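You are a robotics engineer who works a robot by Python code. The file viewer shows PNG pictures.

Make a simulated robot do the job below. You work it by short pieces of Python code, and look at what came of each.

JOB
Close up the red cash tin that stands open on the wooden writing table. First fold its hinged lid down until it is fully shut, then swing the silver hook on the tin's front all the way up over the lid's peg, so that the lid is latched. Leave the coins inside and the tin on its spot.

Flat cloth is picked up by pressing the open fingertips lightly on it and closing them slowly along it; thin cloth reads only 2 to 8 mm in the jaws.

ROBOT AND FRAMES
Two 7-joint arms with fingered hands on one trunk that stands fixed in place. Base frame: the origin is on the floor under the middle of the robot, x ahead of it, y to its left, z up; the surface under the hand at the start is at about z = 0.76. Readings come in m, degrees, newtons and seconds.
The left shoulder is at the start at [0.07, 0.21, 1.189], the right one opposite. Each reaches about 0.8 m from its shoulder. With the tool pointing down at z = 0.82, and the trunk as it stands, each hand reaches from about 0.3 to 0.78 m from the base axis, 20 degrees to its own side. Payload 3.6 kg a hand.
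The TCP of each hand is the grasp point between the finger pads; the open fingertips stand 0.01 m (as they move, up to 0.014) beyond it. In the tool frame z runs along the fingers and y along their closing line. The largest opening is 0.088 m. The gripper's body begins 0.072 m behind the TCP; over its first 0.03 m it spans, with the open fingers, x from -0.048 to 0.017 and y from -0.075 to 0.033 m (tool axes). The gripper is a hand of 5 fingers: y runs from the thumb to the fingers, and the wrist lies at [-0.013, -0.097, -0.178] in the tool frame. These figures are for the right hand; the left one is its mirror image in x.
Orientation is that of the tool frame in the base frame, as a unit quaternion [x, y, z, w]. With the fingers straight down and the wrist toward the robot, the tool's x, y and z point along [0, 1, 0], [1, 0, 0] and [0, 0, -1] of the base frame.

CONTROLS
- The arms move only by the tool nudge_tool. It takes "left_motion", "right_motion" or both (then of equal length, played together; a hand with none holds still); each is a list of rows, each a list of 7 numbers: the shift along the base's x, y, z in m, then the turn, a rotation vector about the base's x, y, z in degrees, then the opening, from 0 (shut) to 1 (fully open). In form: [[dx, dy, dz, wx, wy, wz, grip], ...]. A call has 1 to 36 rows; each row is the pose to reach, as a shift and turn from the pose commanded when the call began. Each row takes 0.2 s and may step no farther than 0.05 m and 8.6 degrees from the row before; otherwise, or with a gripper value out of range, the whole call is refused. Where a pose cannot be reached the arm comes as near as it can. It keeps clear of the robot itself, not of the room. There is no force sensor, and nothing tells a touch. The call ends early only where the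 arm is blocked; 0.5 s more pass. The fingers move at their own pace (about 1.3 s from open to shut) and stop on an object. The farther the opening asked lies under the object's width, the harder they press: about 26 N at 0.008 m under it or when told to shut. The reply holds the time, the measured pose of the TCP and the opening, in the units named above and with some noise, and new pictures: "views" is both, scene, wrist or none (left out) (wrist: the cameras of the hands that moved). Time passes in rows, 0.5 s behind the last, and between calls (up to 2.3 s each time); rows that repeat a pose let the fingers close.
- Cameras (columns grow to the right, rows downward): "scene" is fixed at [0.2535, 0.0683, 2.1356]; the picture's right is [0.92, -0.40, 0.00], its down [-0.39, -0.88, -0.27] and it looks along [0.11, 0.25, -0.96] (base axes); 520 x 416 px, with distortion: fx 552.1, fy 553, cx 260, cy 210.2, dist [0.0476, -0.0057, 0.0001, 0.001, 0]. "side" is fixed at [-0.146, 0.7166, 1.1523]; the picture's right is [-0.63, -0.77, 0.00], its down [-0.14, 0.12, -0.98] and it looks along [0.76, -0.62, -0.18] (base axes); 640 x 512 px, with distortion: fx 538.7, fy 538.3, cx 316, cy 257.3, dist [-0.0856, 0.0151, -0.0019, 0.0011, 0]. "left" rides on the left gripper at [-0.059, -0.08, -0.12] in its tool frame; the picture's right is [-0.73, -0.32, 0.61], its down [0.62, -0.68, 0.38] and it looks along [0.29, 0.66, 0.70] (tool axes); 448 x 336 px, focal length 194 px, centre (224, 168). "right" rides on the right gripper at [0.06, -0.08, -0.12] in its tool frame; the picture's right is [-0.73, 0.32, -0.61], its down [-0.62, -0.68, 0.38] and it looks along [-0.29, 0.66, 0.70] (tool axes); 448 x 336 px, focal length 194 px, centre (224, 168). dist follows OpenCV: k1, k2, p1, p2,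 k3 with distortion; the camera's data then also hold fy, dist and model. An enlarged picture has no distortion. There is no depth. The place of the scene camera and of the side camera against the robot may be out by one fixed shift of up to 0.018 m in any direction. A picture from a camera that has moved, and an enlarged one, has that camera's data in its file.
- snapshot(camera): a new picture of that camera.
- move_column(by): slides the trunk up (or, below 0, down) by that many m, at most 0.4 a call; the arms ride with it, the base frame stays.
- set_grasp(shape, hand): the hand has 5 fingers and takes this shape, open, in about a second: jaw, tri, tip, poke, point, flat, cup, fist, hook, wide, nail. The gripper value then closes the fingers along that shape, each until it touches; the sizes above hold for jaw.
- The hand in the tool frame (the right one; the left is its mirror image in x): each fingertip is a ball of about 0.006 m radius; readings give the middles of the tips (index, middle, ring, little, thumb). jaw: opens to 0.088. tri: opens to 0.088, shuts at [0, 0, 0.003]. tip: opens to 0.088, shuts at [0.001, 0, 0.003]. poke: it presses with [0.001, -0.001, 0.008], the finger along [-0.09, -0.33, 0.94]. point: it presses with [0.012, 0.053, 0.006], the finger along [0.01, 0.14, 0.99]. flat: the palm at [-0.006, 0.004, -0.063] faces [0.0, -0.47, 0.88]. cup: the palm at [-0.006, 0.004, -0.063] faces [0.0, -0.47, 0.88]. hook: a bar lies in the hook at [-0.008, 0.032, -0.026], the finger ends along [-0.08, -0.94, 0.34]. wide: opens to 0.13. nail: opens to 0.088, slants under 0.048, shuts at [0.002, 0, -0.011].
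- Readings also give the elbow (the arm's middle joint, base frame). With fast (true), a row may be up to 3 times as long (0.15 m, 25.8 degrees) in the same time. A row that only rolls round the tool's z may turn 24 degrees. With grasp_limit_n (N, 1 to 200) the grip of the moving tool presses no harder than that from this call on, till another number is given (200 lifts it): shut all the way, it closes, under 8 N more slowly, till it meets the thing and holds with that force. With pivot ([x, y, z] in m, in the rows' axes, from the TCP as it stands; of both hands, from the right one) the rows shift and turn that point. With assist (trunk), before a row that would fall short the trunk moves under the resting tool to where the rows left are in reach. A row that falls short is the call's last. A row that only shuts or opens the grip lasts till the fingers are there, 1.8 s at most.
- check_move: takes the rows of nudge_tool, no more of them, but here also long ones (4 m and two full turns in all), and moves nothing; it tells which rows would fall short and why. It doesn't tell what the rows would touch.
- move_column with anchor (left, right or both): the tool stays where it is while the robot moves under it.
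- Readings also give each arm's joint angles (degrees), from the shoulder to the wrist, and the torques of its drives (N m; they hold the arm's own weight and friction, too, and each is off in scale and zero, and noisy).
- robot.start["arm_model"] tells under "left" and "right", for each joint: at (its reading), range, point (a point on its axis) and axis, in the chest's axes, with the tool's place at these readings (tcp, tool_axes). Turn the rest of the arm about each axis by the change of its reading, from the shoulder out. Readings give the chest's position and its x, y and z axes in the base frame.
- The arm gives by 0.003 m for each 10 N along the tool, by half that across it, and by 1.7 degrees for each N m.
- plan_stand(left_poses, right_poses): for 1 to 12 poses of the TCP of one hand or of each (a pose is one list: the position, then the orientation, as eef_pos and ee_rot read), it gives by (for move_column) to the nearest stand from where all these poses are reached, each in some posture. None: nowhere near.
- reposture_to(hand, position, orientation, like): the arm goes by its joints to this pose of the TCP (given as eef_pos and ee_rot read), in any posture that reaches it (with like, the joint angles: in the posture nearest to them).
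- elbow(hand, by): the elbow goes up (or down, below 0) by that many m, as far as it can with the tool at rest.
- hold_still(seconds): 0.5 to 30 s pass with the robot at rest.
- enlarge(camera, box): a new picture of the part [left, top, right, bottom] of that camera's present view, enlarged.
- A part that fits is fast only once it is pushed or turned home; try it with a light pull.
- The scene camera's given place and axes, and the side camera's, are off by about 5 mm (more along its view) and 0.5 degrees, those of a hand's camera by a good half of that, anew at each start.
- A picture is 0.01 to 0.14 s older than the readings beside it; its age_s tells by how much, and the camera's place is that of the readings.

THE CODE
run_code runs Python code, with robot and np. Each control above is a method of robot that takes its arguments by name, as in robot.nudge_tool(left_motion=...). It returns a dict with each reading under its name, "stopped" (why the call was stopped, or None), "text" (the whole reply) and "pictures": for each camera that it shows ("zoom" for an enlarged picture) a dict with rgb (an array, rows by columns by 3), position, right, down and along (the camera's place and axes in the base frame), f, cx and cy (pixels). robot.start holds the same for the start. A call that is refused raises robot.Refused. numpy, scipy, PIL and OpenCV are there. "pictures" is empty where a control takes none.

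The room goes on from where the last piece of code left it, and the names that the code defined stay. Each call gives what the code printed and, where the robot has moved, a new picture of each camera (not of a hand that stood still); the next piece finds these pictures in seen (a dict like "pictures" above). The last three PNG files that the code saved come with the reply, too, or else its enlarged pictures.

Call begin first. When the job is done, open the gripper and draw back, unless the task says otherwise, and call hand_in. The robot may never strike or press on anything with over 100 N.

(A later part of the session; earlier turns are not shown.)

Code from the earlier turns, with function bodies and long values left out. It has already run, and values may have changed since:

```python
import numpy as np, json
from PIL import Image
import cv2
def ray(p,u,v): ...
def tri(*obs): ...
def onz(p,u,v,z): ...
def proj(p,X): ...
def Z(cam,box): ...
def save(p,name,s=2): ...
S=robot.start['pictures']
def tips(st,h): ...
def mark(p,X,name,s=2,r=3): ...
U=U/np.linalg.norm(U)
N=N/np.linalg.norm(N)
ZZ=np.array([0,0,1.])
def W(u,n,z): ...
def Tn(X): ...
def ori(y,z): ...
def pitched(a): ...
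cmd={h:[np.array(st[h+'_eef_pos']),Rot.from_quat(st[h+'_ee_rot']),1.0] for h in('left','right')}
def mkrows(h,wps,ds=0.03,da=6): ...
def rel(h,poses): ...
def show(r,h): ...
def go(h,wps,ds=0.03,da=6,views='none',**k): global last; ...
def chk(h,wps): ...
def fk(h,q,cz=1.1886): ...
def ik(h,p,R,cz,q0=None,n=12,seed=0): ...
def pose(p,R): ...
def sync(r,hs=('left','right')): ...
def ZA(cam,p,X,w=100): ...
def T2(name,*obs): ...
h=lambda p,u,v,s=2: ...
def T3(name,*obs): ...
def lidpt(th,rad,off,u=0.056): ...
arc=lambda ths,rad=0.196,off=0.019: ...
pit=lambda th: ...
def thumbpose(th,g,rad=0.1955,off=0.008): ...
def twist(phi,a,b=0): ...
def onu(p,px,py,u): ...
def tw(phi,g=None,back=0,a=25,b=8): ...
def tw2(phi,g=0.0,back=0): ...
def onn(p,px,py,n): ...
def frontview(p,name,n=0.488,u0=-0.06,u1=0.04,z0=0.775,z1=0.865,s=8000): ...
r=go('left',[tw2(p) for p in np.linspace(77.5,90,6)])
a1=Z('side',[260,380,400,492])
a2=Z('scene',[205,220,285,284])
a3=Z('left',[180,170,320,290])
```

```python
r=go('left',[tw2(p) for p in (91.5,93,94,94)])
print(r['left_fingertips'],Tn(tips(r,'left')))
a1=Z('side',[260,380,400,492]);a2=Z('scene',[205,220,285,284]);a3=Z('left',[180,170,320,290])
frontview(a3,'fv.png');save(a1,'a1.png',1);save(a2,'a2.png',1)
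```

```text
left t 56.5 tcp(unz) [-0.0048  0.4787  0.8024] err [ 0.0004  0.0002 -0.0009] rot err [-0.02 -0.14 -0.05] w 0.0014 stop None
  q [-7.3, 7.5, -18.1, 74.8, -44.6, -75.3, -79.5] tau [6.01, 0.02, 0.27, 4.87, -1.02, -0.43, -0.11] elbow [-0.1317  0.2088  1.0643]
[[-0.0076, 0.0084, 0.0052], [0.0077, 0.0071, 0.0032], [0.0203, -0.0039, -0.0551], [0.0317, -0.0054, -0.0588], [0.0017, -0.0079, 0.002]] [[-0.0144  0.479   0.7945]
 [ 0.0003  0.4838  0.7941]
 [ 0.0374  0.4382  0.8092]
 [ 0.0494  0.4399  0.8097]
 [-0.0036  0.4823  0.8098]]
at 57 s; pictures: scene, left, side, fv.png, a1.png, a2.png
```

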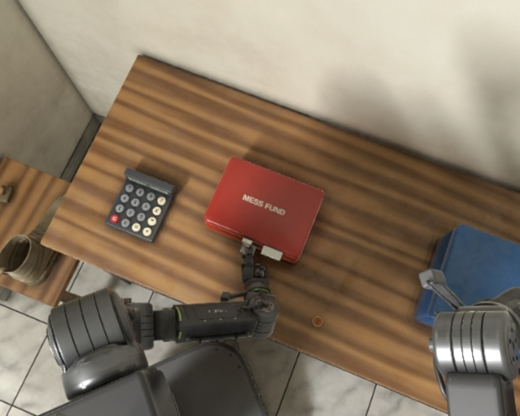

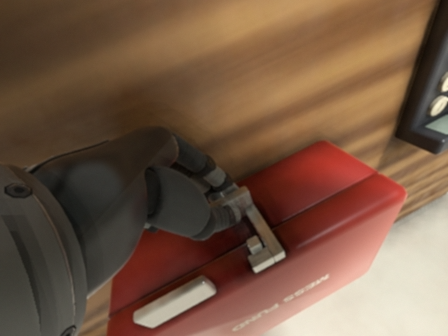

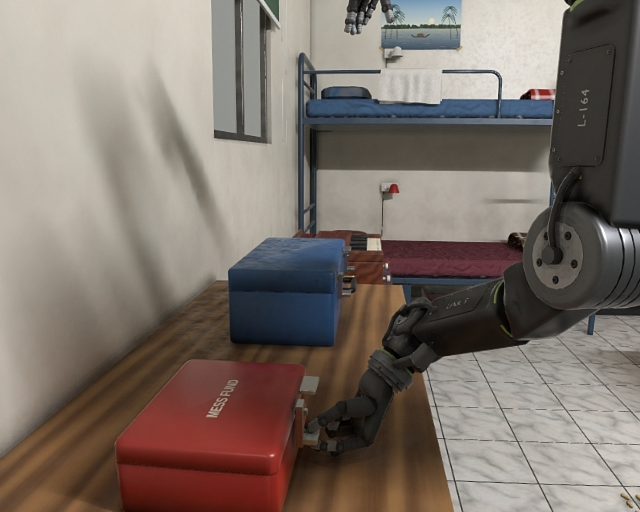

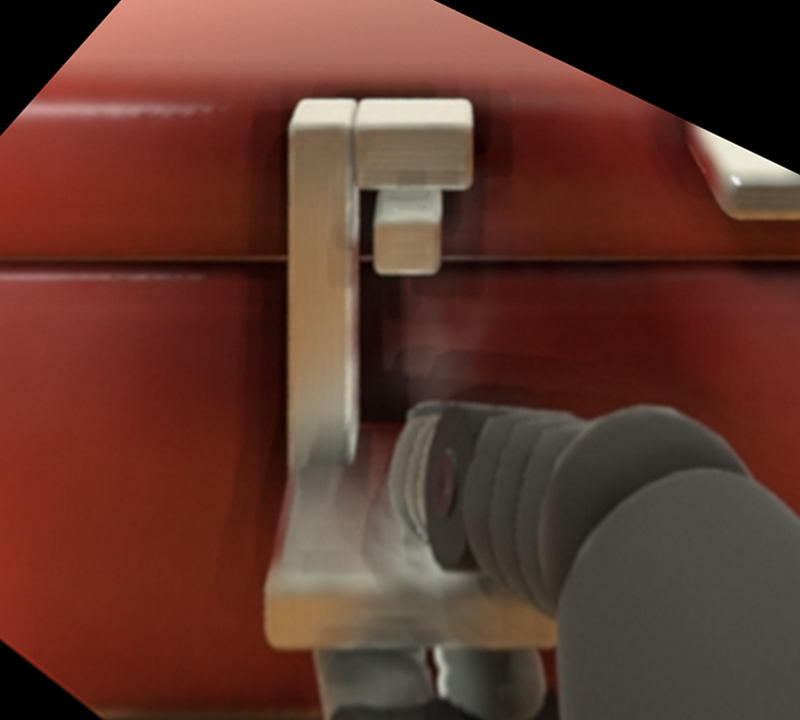

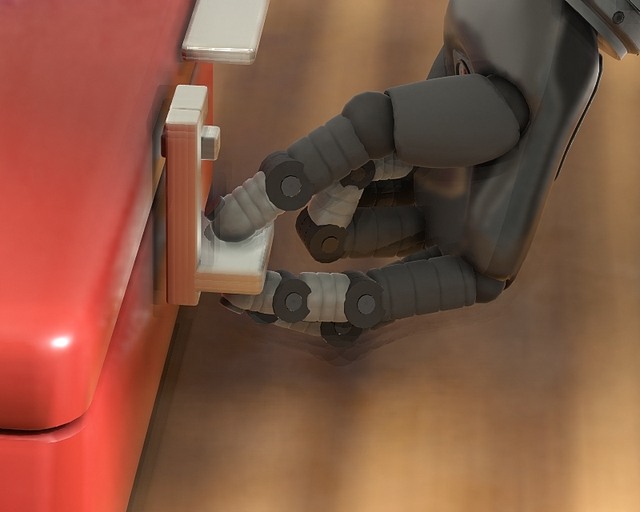

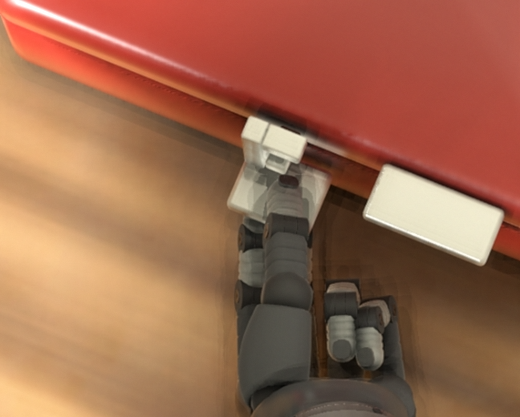

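```python
p,R,g=cmd['left']
r=go('left',[(p,R,0.18),(p+0.001*ZZ,R,0.18)])
print(r['left_fingertips'],Tn(tips(r,'left')))
r=go('left',[(p+0.0015*ZZ-0.022*N,R),(p+0.02*ZZ-0.04*N,tw2(85)[1])],ds=0.006)
a1=Z('side',[260,380,400,492]);a2=Z('scene',[205,220,285,284])
```

```text
left t 58.3 tcp(unz) [-0.0047  0.4788  0.8049] err [0.0005 0.0003 0.0006] rot err [-0.01 -0.03 -0.16] w 0.0162 stop None
  q [-7.3, 7.5, -18.1, 75.2, -44.6, -75.6, -79.7] tau [4.33, -0.43, 0.22, 3.88, -0.46, -0.26, -0.02] elbow [-0.1328  0.2126  1.0621]
[[-0.0068, 0.014, 0.0039], [0.0063, 0.0141, 0.004], [0.0209, -0.0058, -0.047], [0.03, -0.0068, -0.052], [-0.0001, -0.0144, 0.0017]] [[-0.0135  0.4775  0.7915]
 [-0.0017  0.483   0.7898]
 [ 0.0346  0.446   0.8126]
 [ 0.045   0.4455  0.813 ]
 [-0.0045  0.4823  0.819 ]]
left t 60.5 tcp(unz) [-0.0052  0.4393  0.8244] err [0.0001 0.0008 0.0011] rot err [-0.43  0.18 -0.14] w 0.0162 stop None
  q [-16.6, 8.1, -18.6, 90.0, -43.2, -74.9, -77.8] tau [1.99, -0.42, -0.18, 4.3, -0.47, -0.24, 0.03] elbow [-0.1681  0.1754  1.0687]
at 61 s; pictures: scene, left, side, 115_zoom.png, 116_zoom.png
```

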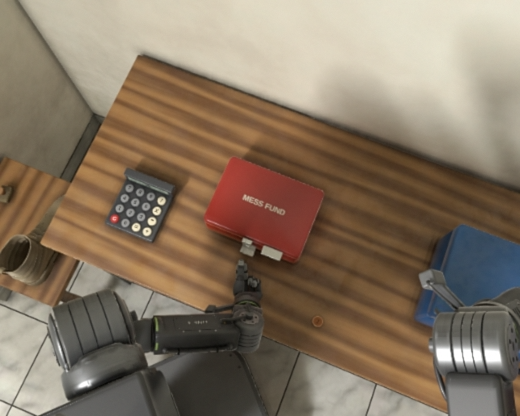

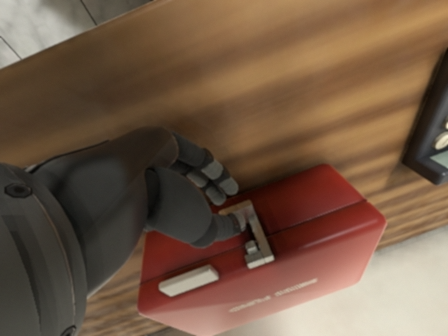

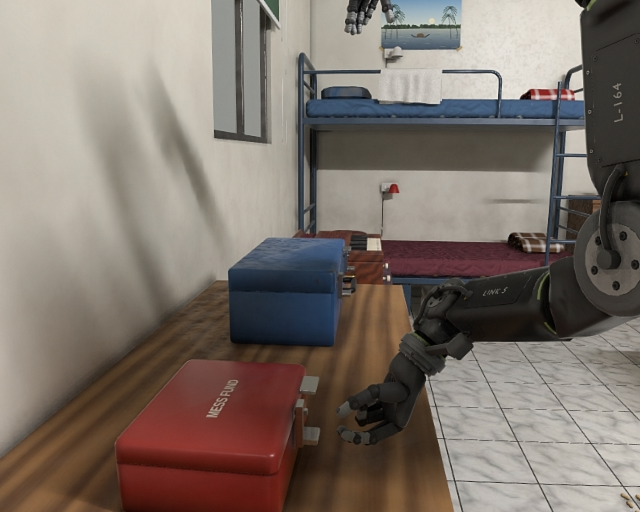

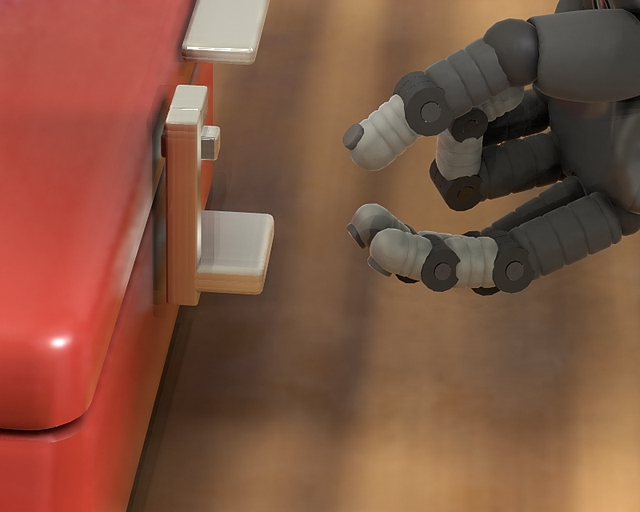

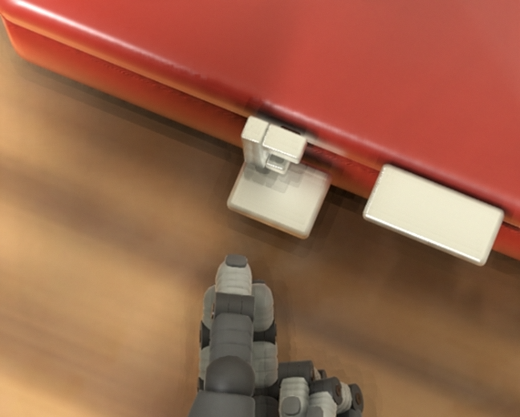

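```python
wp=[(W(-0.02,0.425,0.87),twist(50,25,8)),(W(-0.02,0.42,0.89),twist(20,25,8))]
chk('left',wp)
r=go('left',wp,views='wrist')
Lg=r['pictures']['left'];lg=ZA('left',Lg,W(-0.01,0.49,0.82),140)
frontview(lg,'fv.png');
a1=Z('side',[100,350,330,512]);save(a1,'a1.png',1.5)
frontview(Lg,'fv2.png',n=0.499,u0=-0.15,u1=0.13,z0=0.75,z1=0.87,s=3500)
```

```text
every row is in reach
left fingertips at the last pose, as now bent (base frame): [[0.293, 0.299, 0.878], [0.301, 0.299, 0.89], [0.267, 0.282, 0.93], [0.267, 0.28, 0.94], [0.281, 0.319, 0.894]]
left t 63.2 tcp(unz) [-0.0202  0.4192  0.8924] err [-0.0002 -0.0008  0.0024] rot err [ 0.06 -0.13  0.18] w 0.0162 stop None
  q [-47.9, 15.7, 0.1, 116.5, -27.3, -15.2, -46.5] tau [-3.49, 0.74, 1.27, 4.41, -0.08, 0.41, 0.05] elbow [-0.2996  0.1111  1.1501]
at 63 s; pictures: scene, left, side, fv.png, a1.png, fv2.png
```

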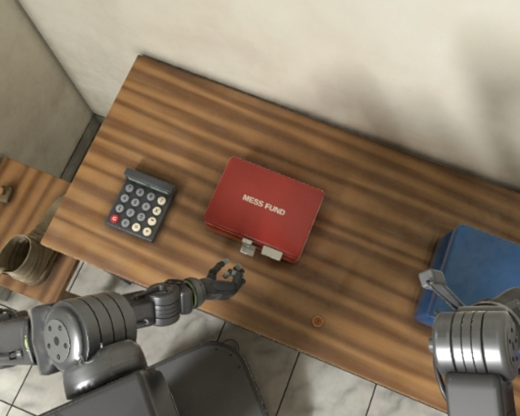

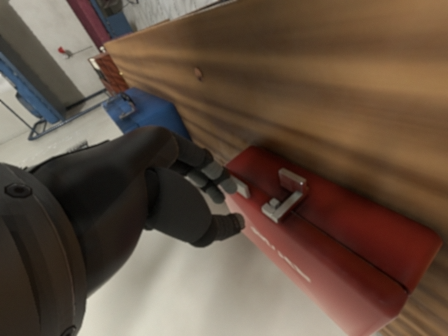

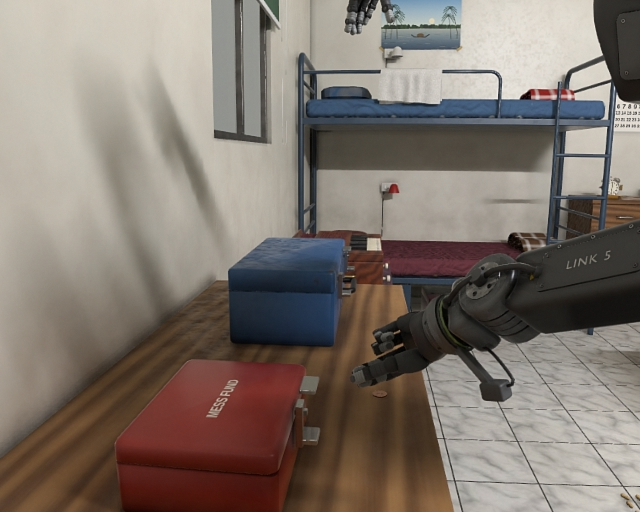

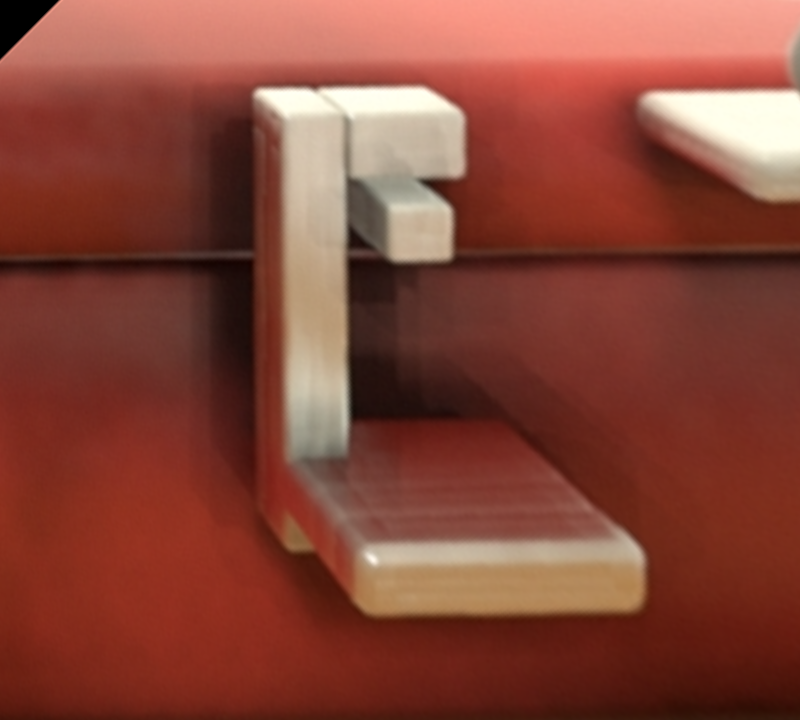

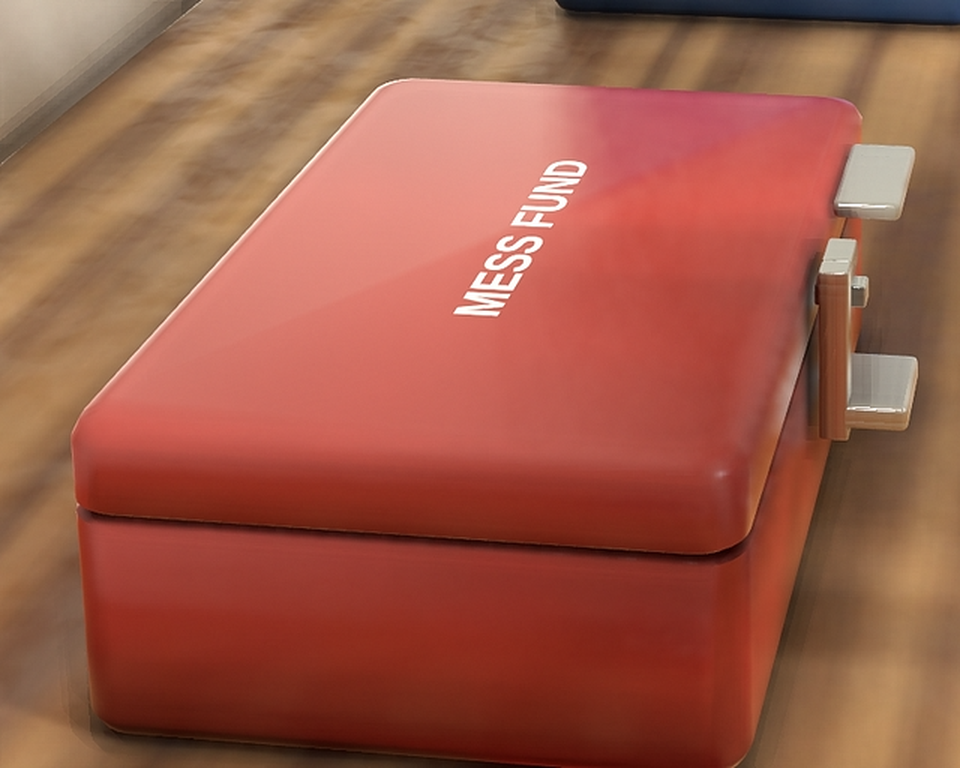

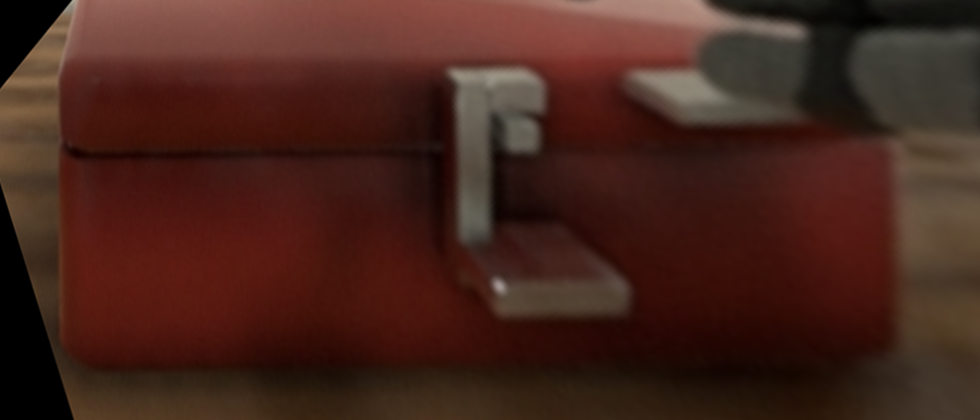

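```python
wp=[(W(-0.01,0.45,0.95),twist(10,25,8)),(W(0.0,0.52,1.04),twist(0,25,8),1.0)]
rr=chk('left',wp)
if 'every row' in rr['text']:
    r=go('left',wp)
    r=robot.hold_still(seconds=3)
    print(r['left_width'],r['right_width'],r['left_eef_pos'])
s=robot.snapshot(camera='side')['pictures']['side']
a1=Z('side',[260,380,400,492])
Image.fromarray(np.hstack([np.asarray(S['side']['rgb']),np.asarray(s['rgb'])]).astype(np.uint8)).save('cmp.png');save(a1,'a1.png',1)
```

```text
every row is in reach
left fingertips at the last pose, as now bent (base frame): [[0.382, 0.351, 1.032], [0.386, 0.355, 1.045], [0.343, 0.348, 1.079], [0.341, 0.348, 1.089], [0.366, 0.375, 1.039]]
left t 65.1 tcp(unz) [0.0005 0.522  1.0407] err [0.0005 0.002  0.0007] rot err [-0.01  0.33 -0.23] w 0.088 stop None
  q [-49.1, 38.0, 14.6, 131.1, -5.0, -16.3, -30.9] tau [-0.37, 3.3, 3.14, 4.44, -0.08, 0.53, -0.03] elbow [-0.3556  0.2207  1.1916]
0.088 0.0874 [0.3743, 0.3633, 1.0405]
at 68 s; pictures: scene, left, side, cmp.png, a1.png
```

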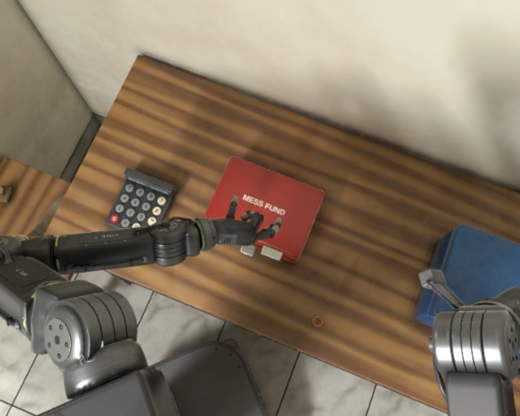

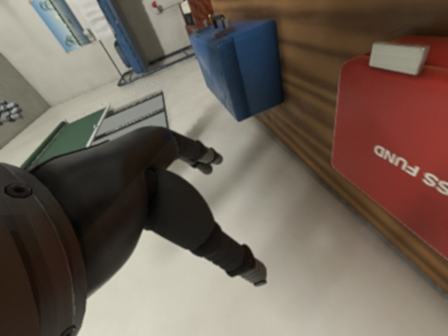

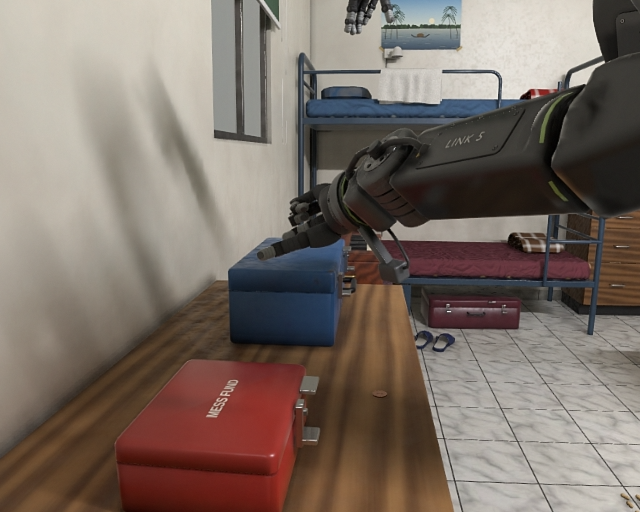

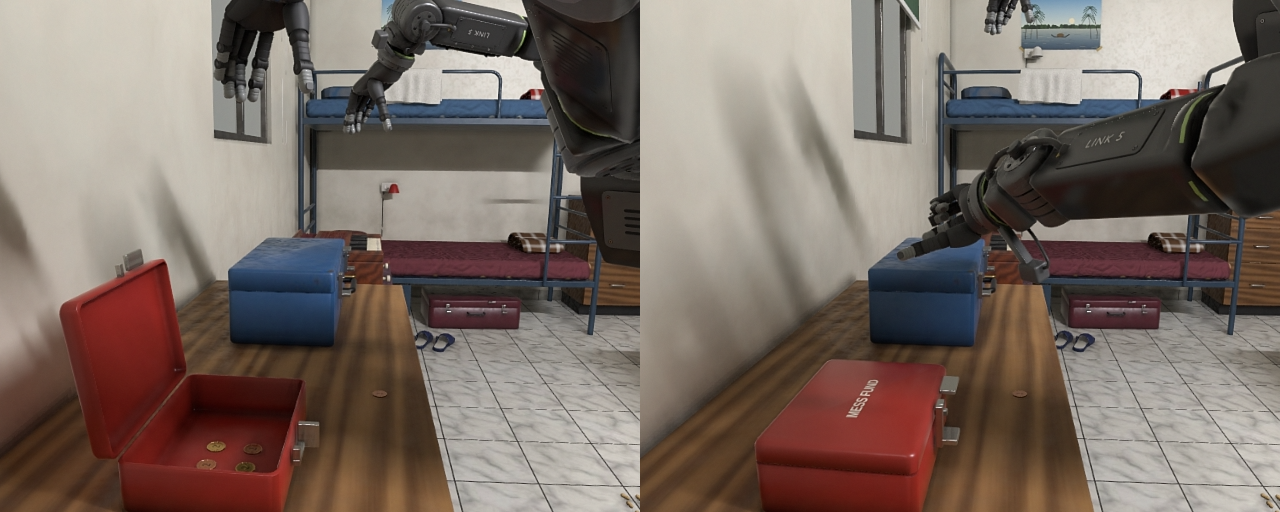

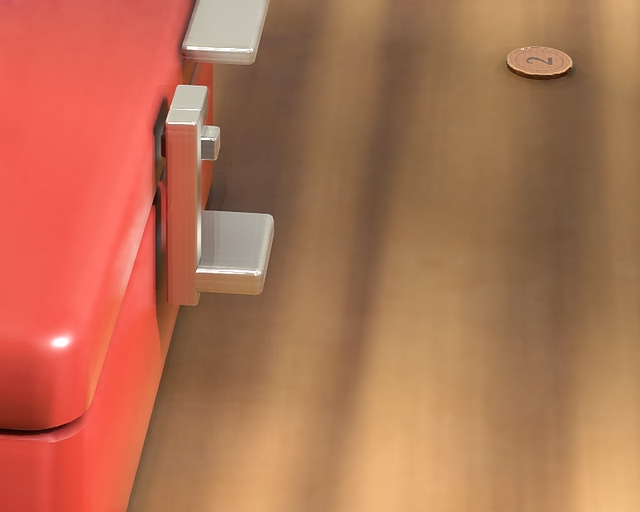

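Request:
hand_in()

```text
Handed in.
```

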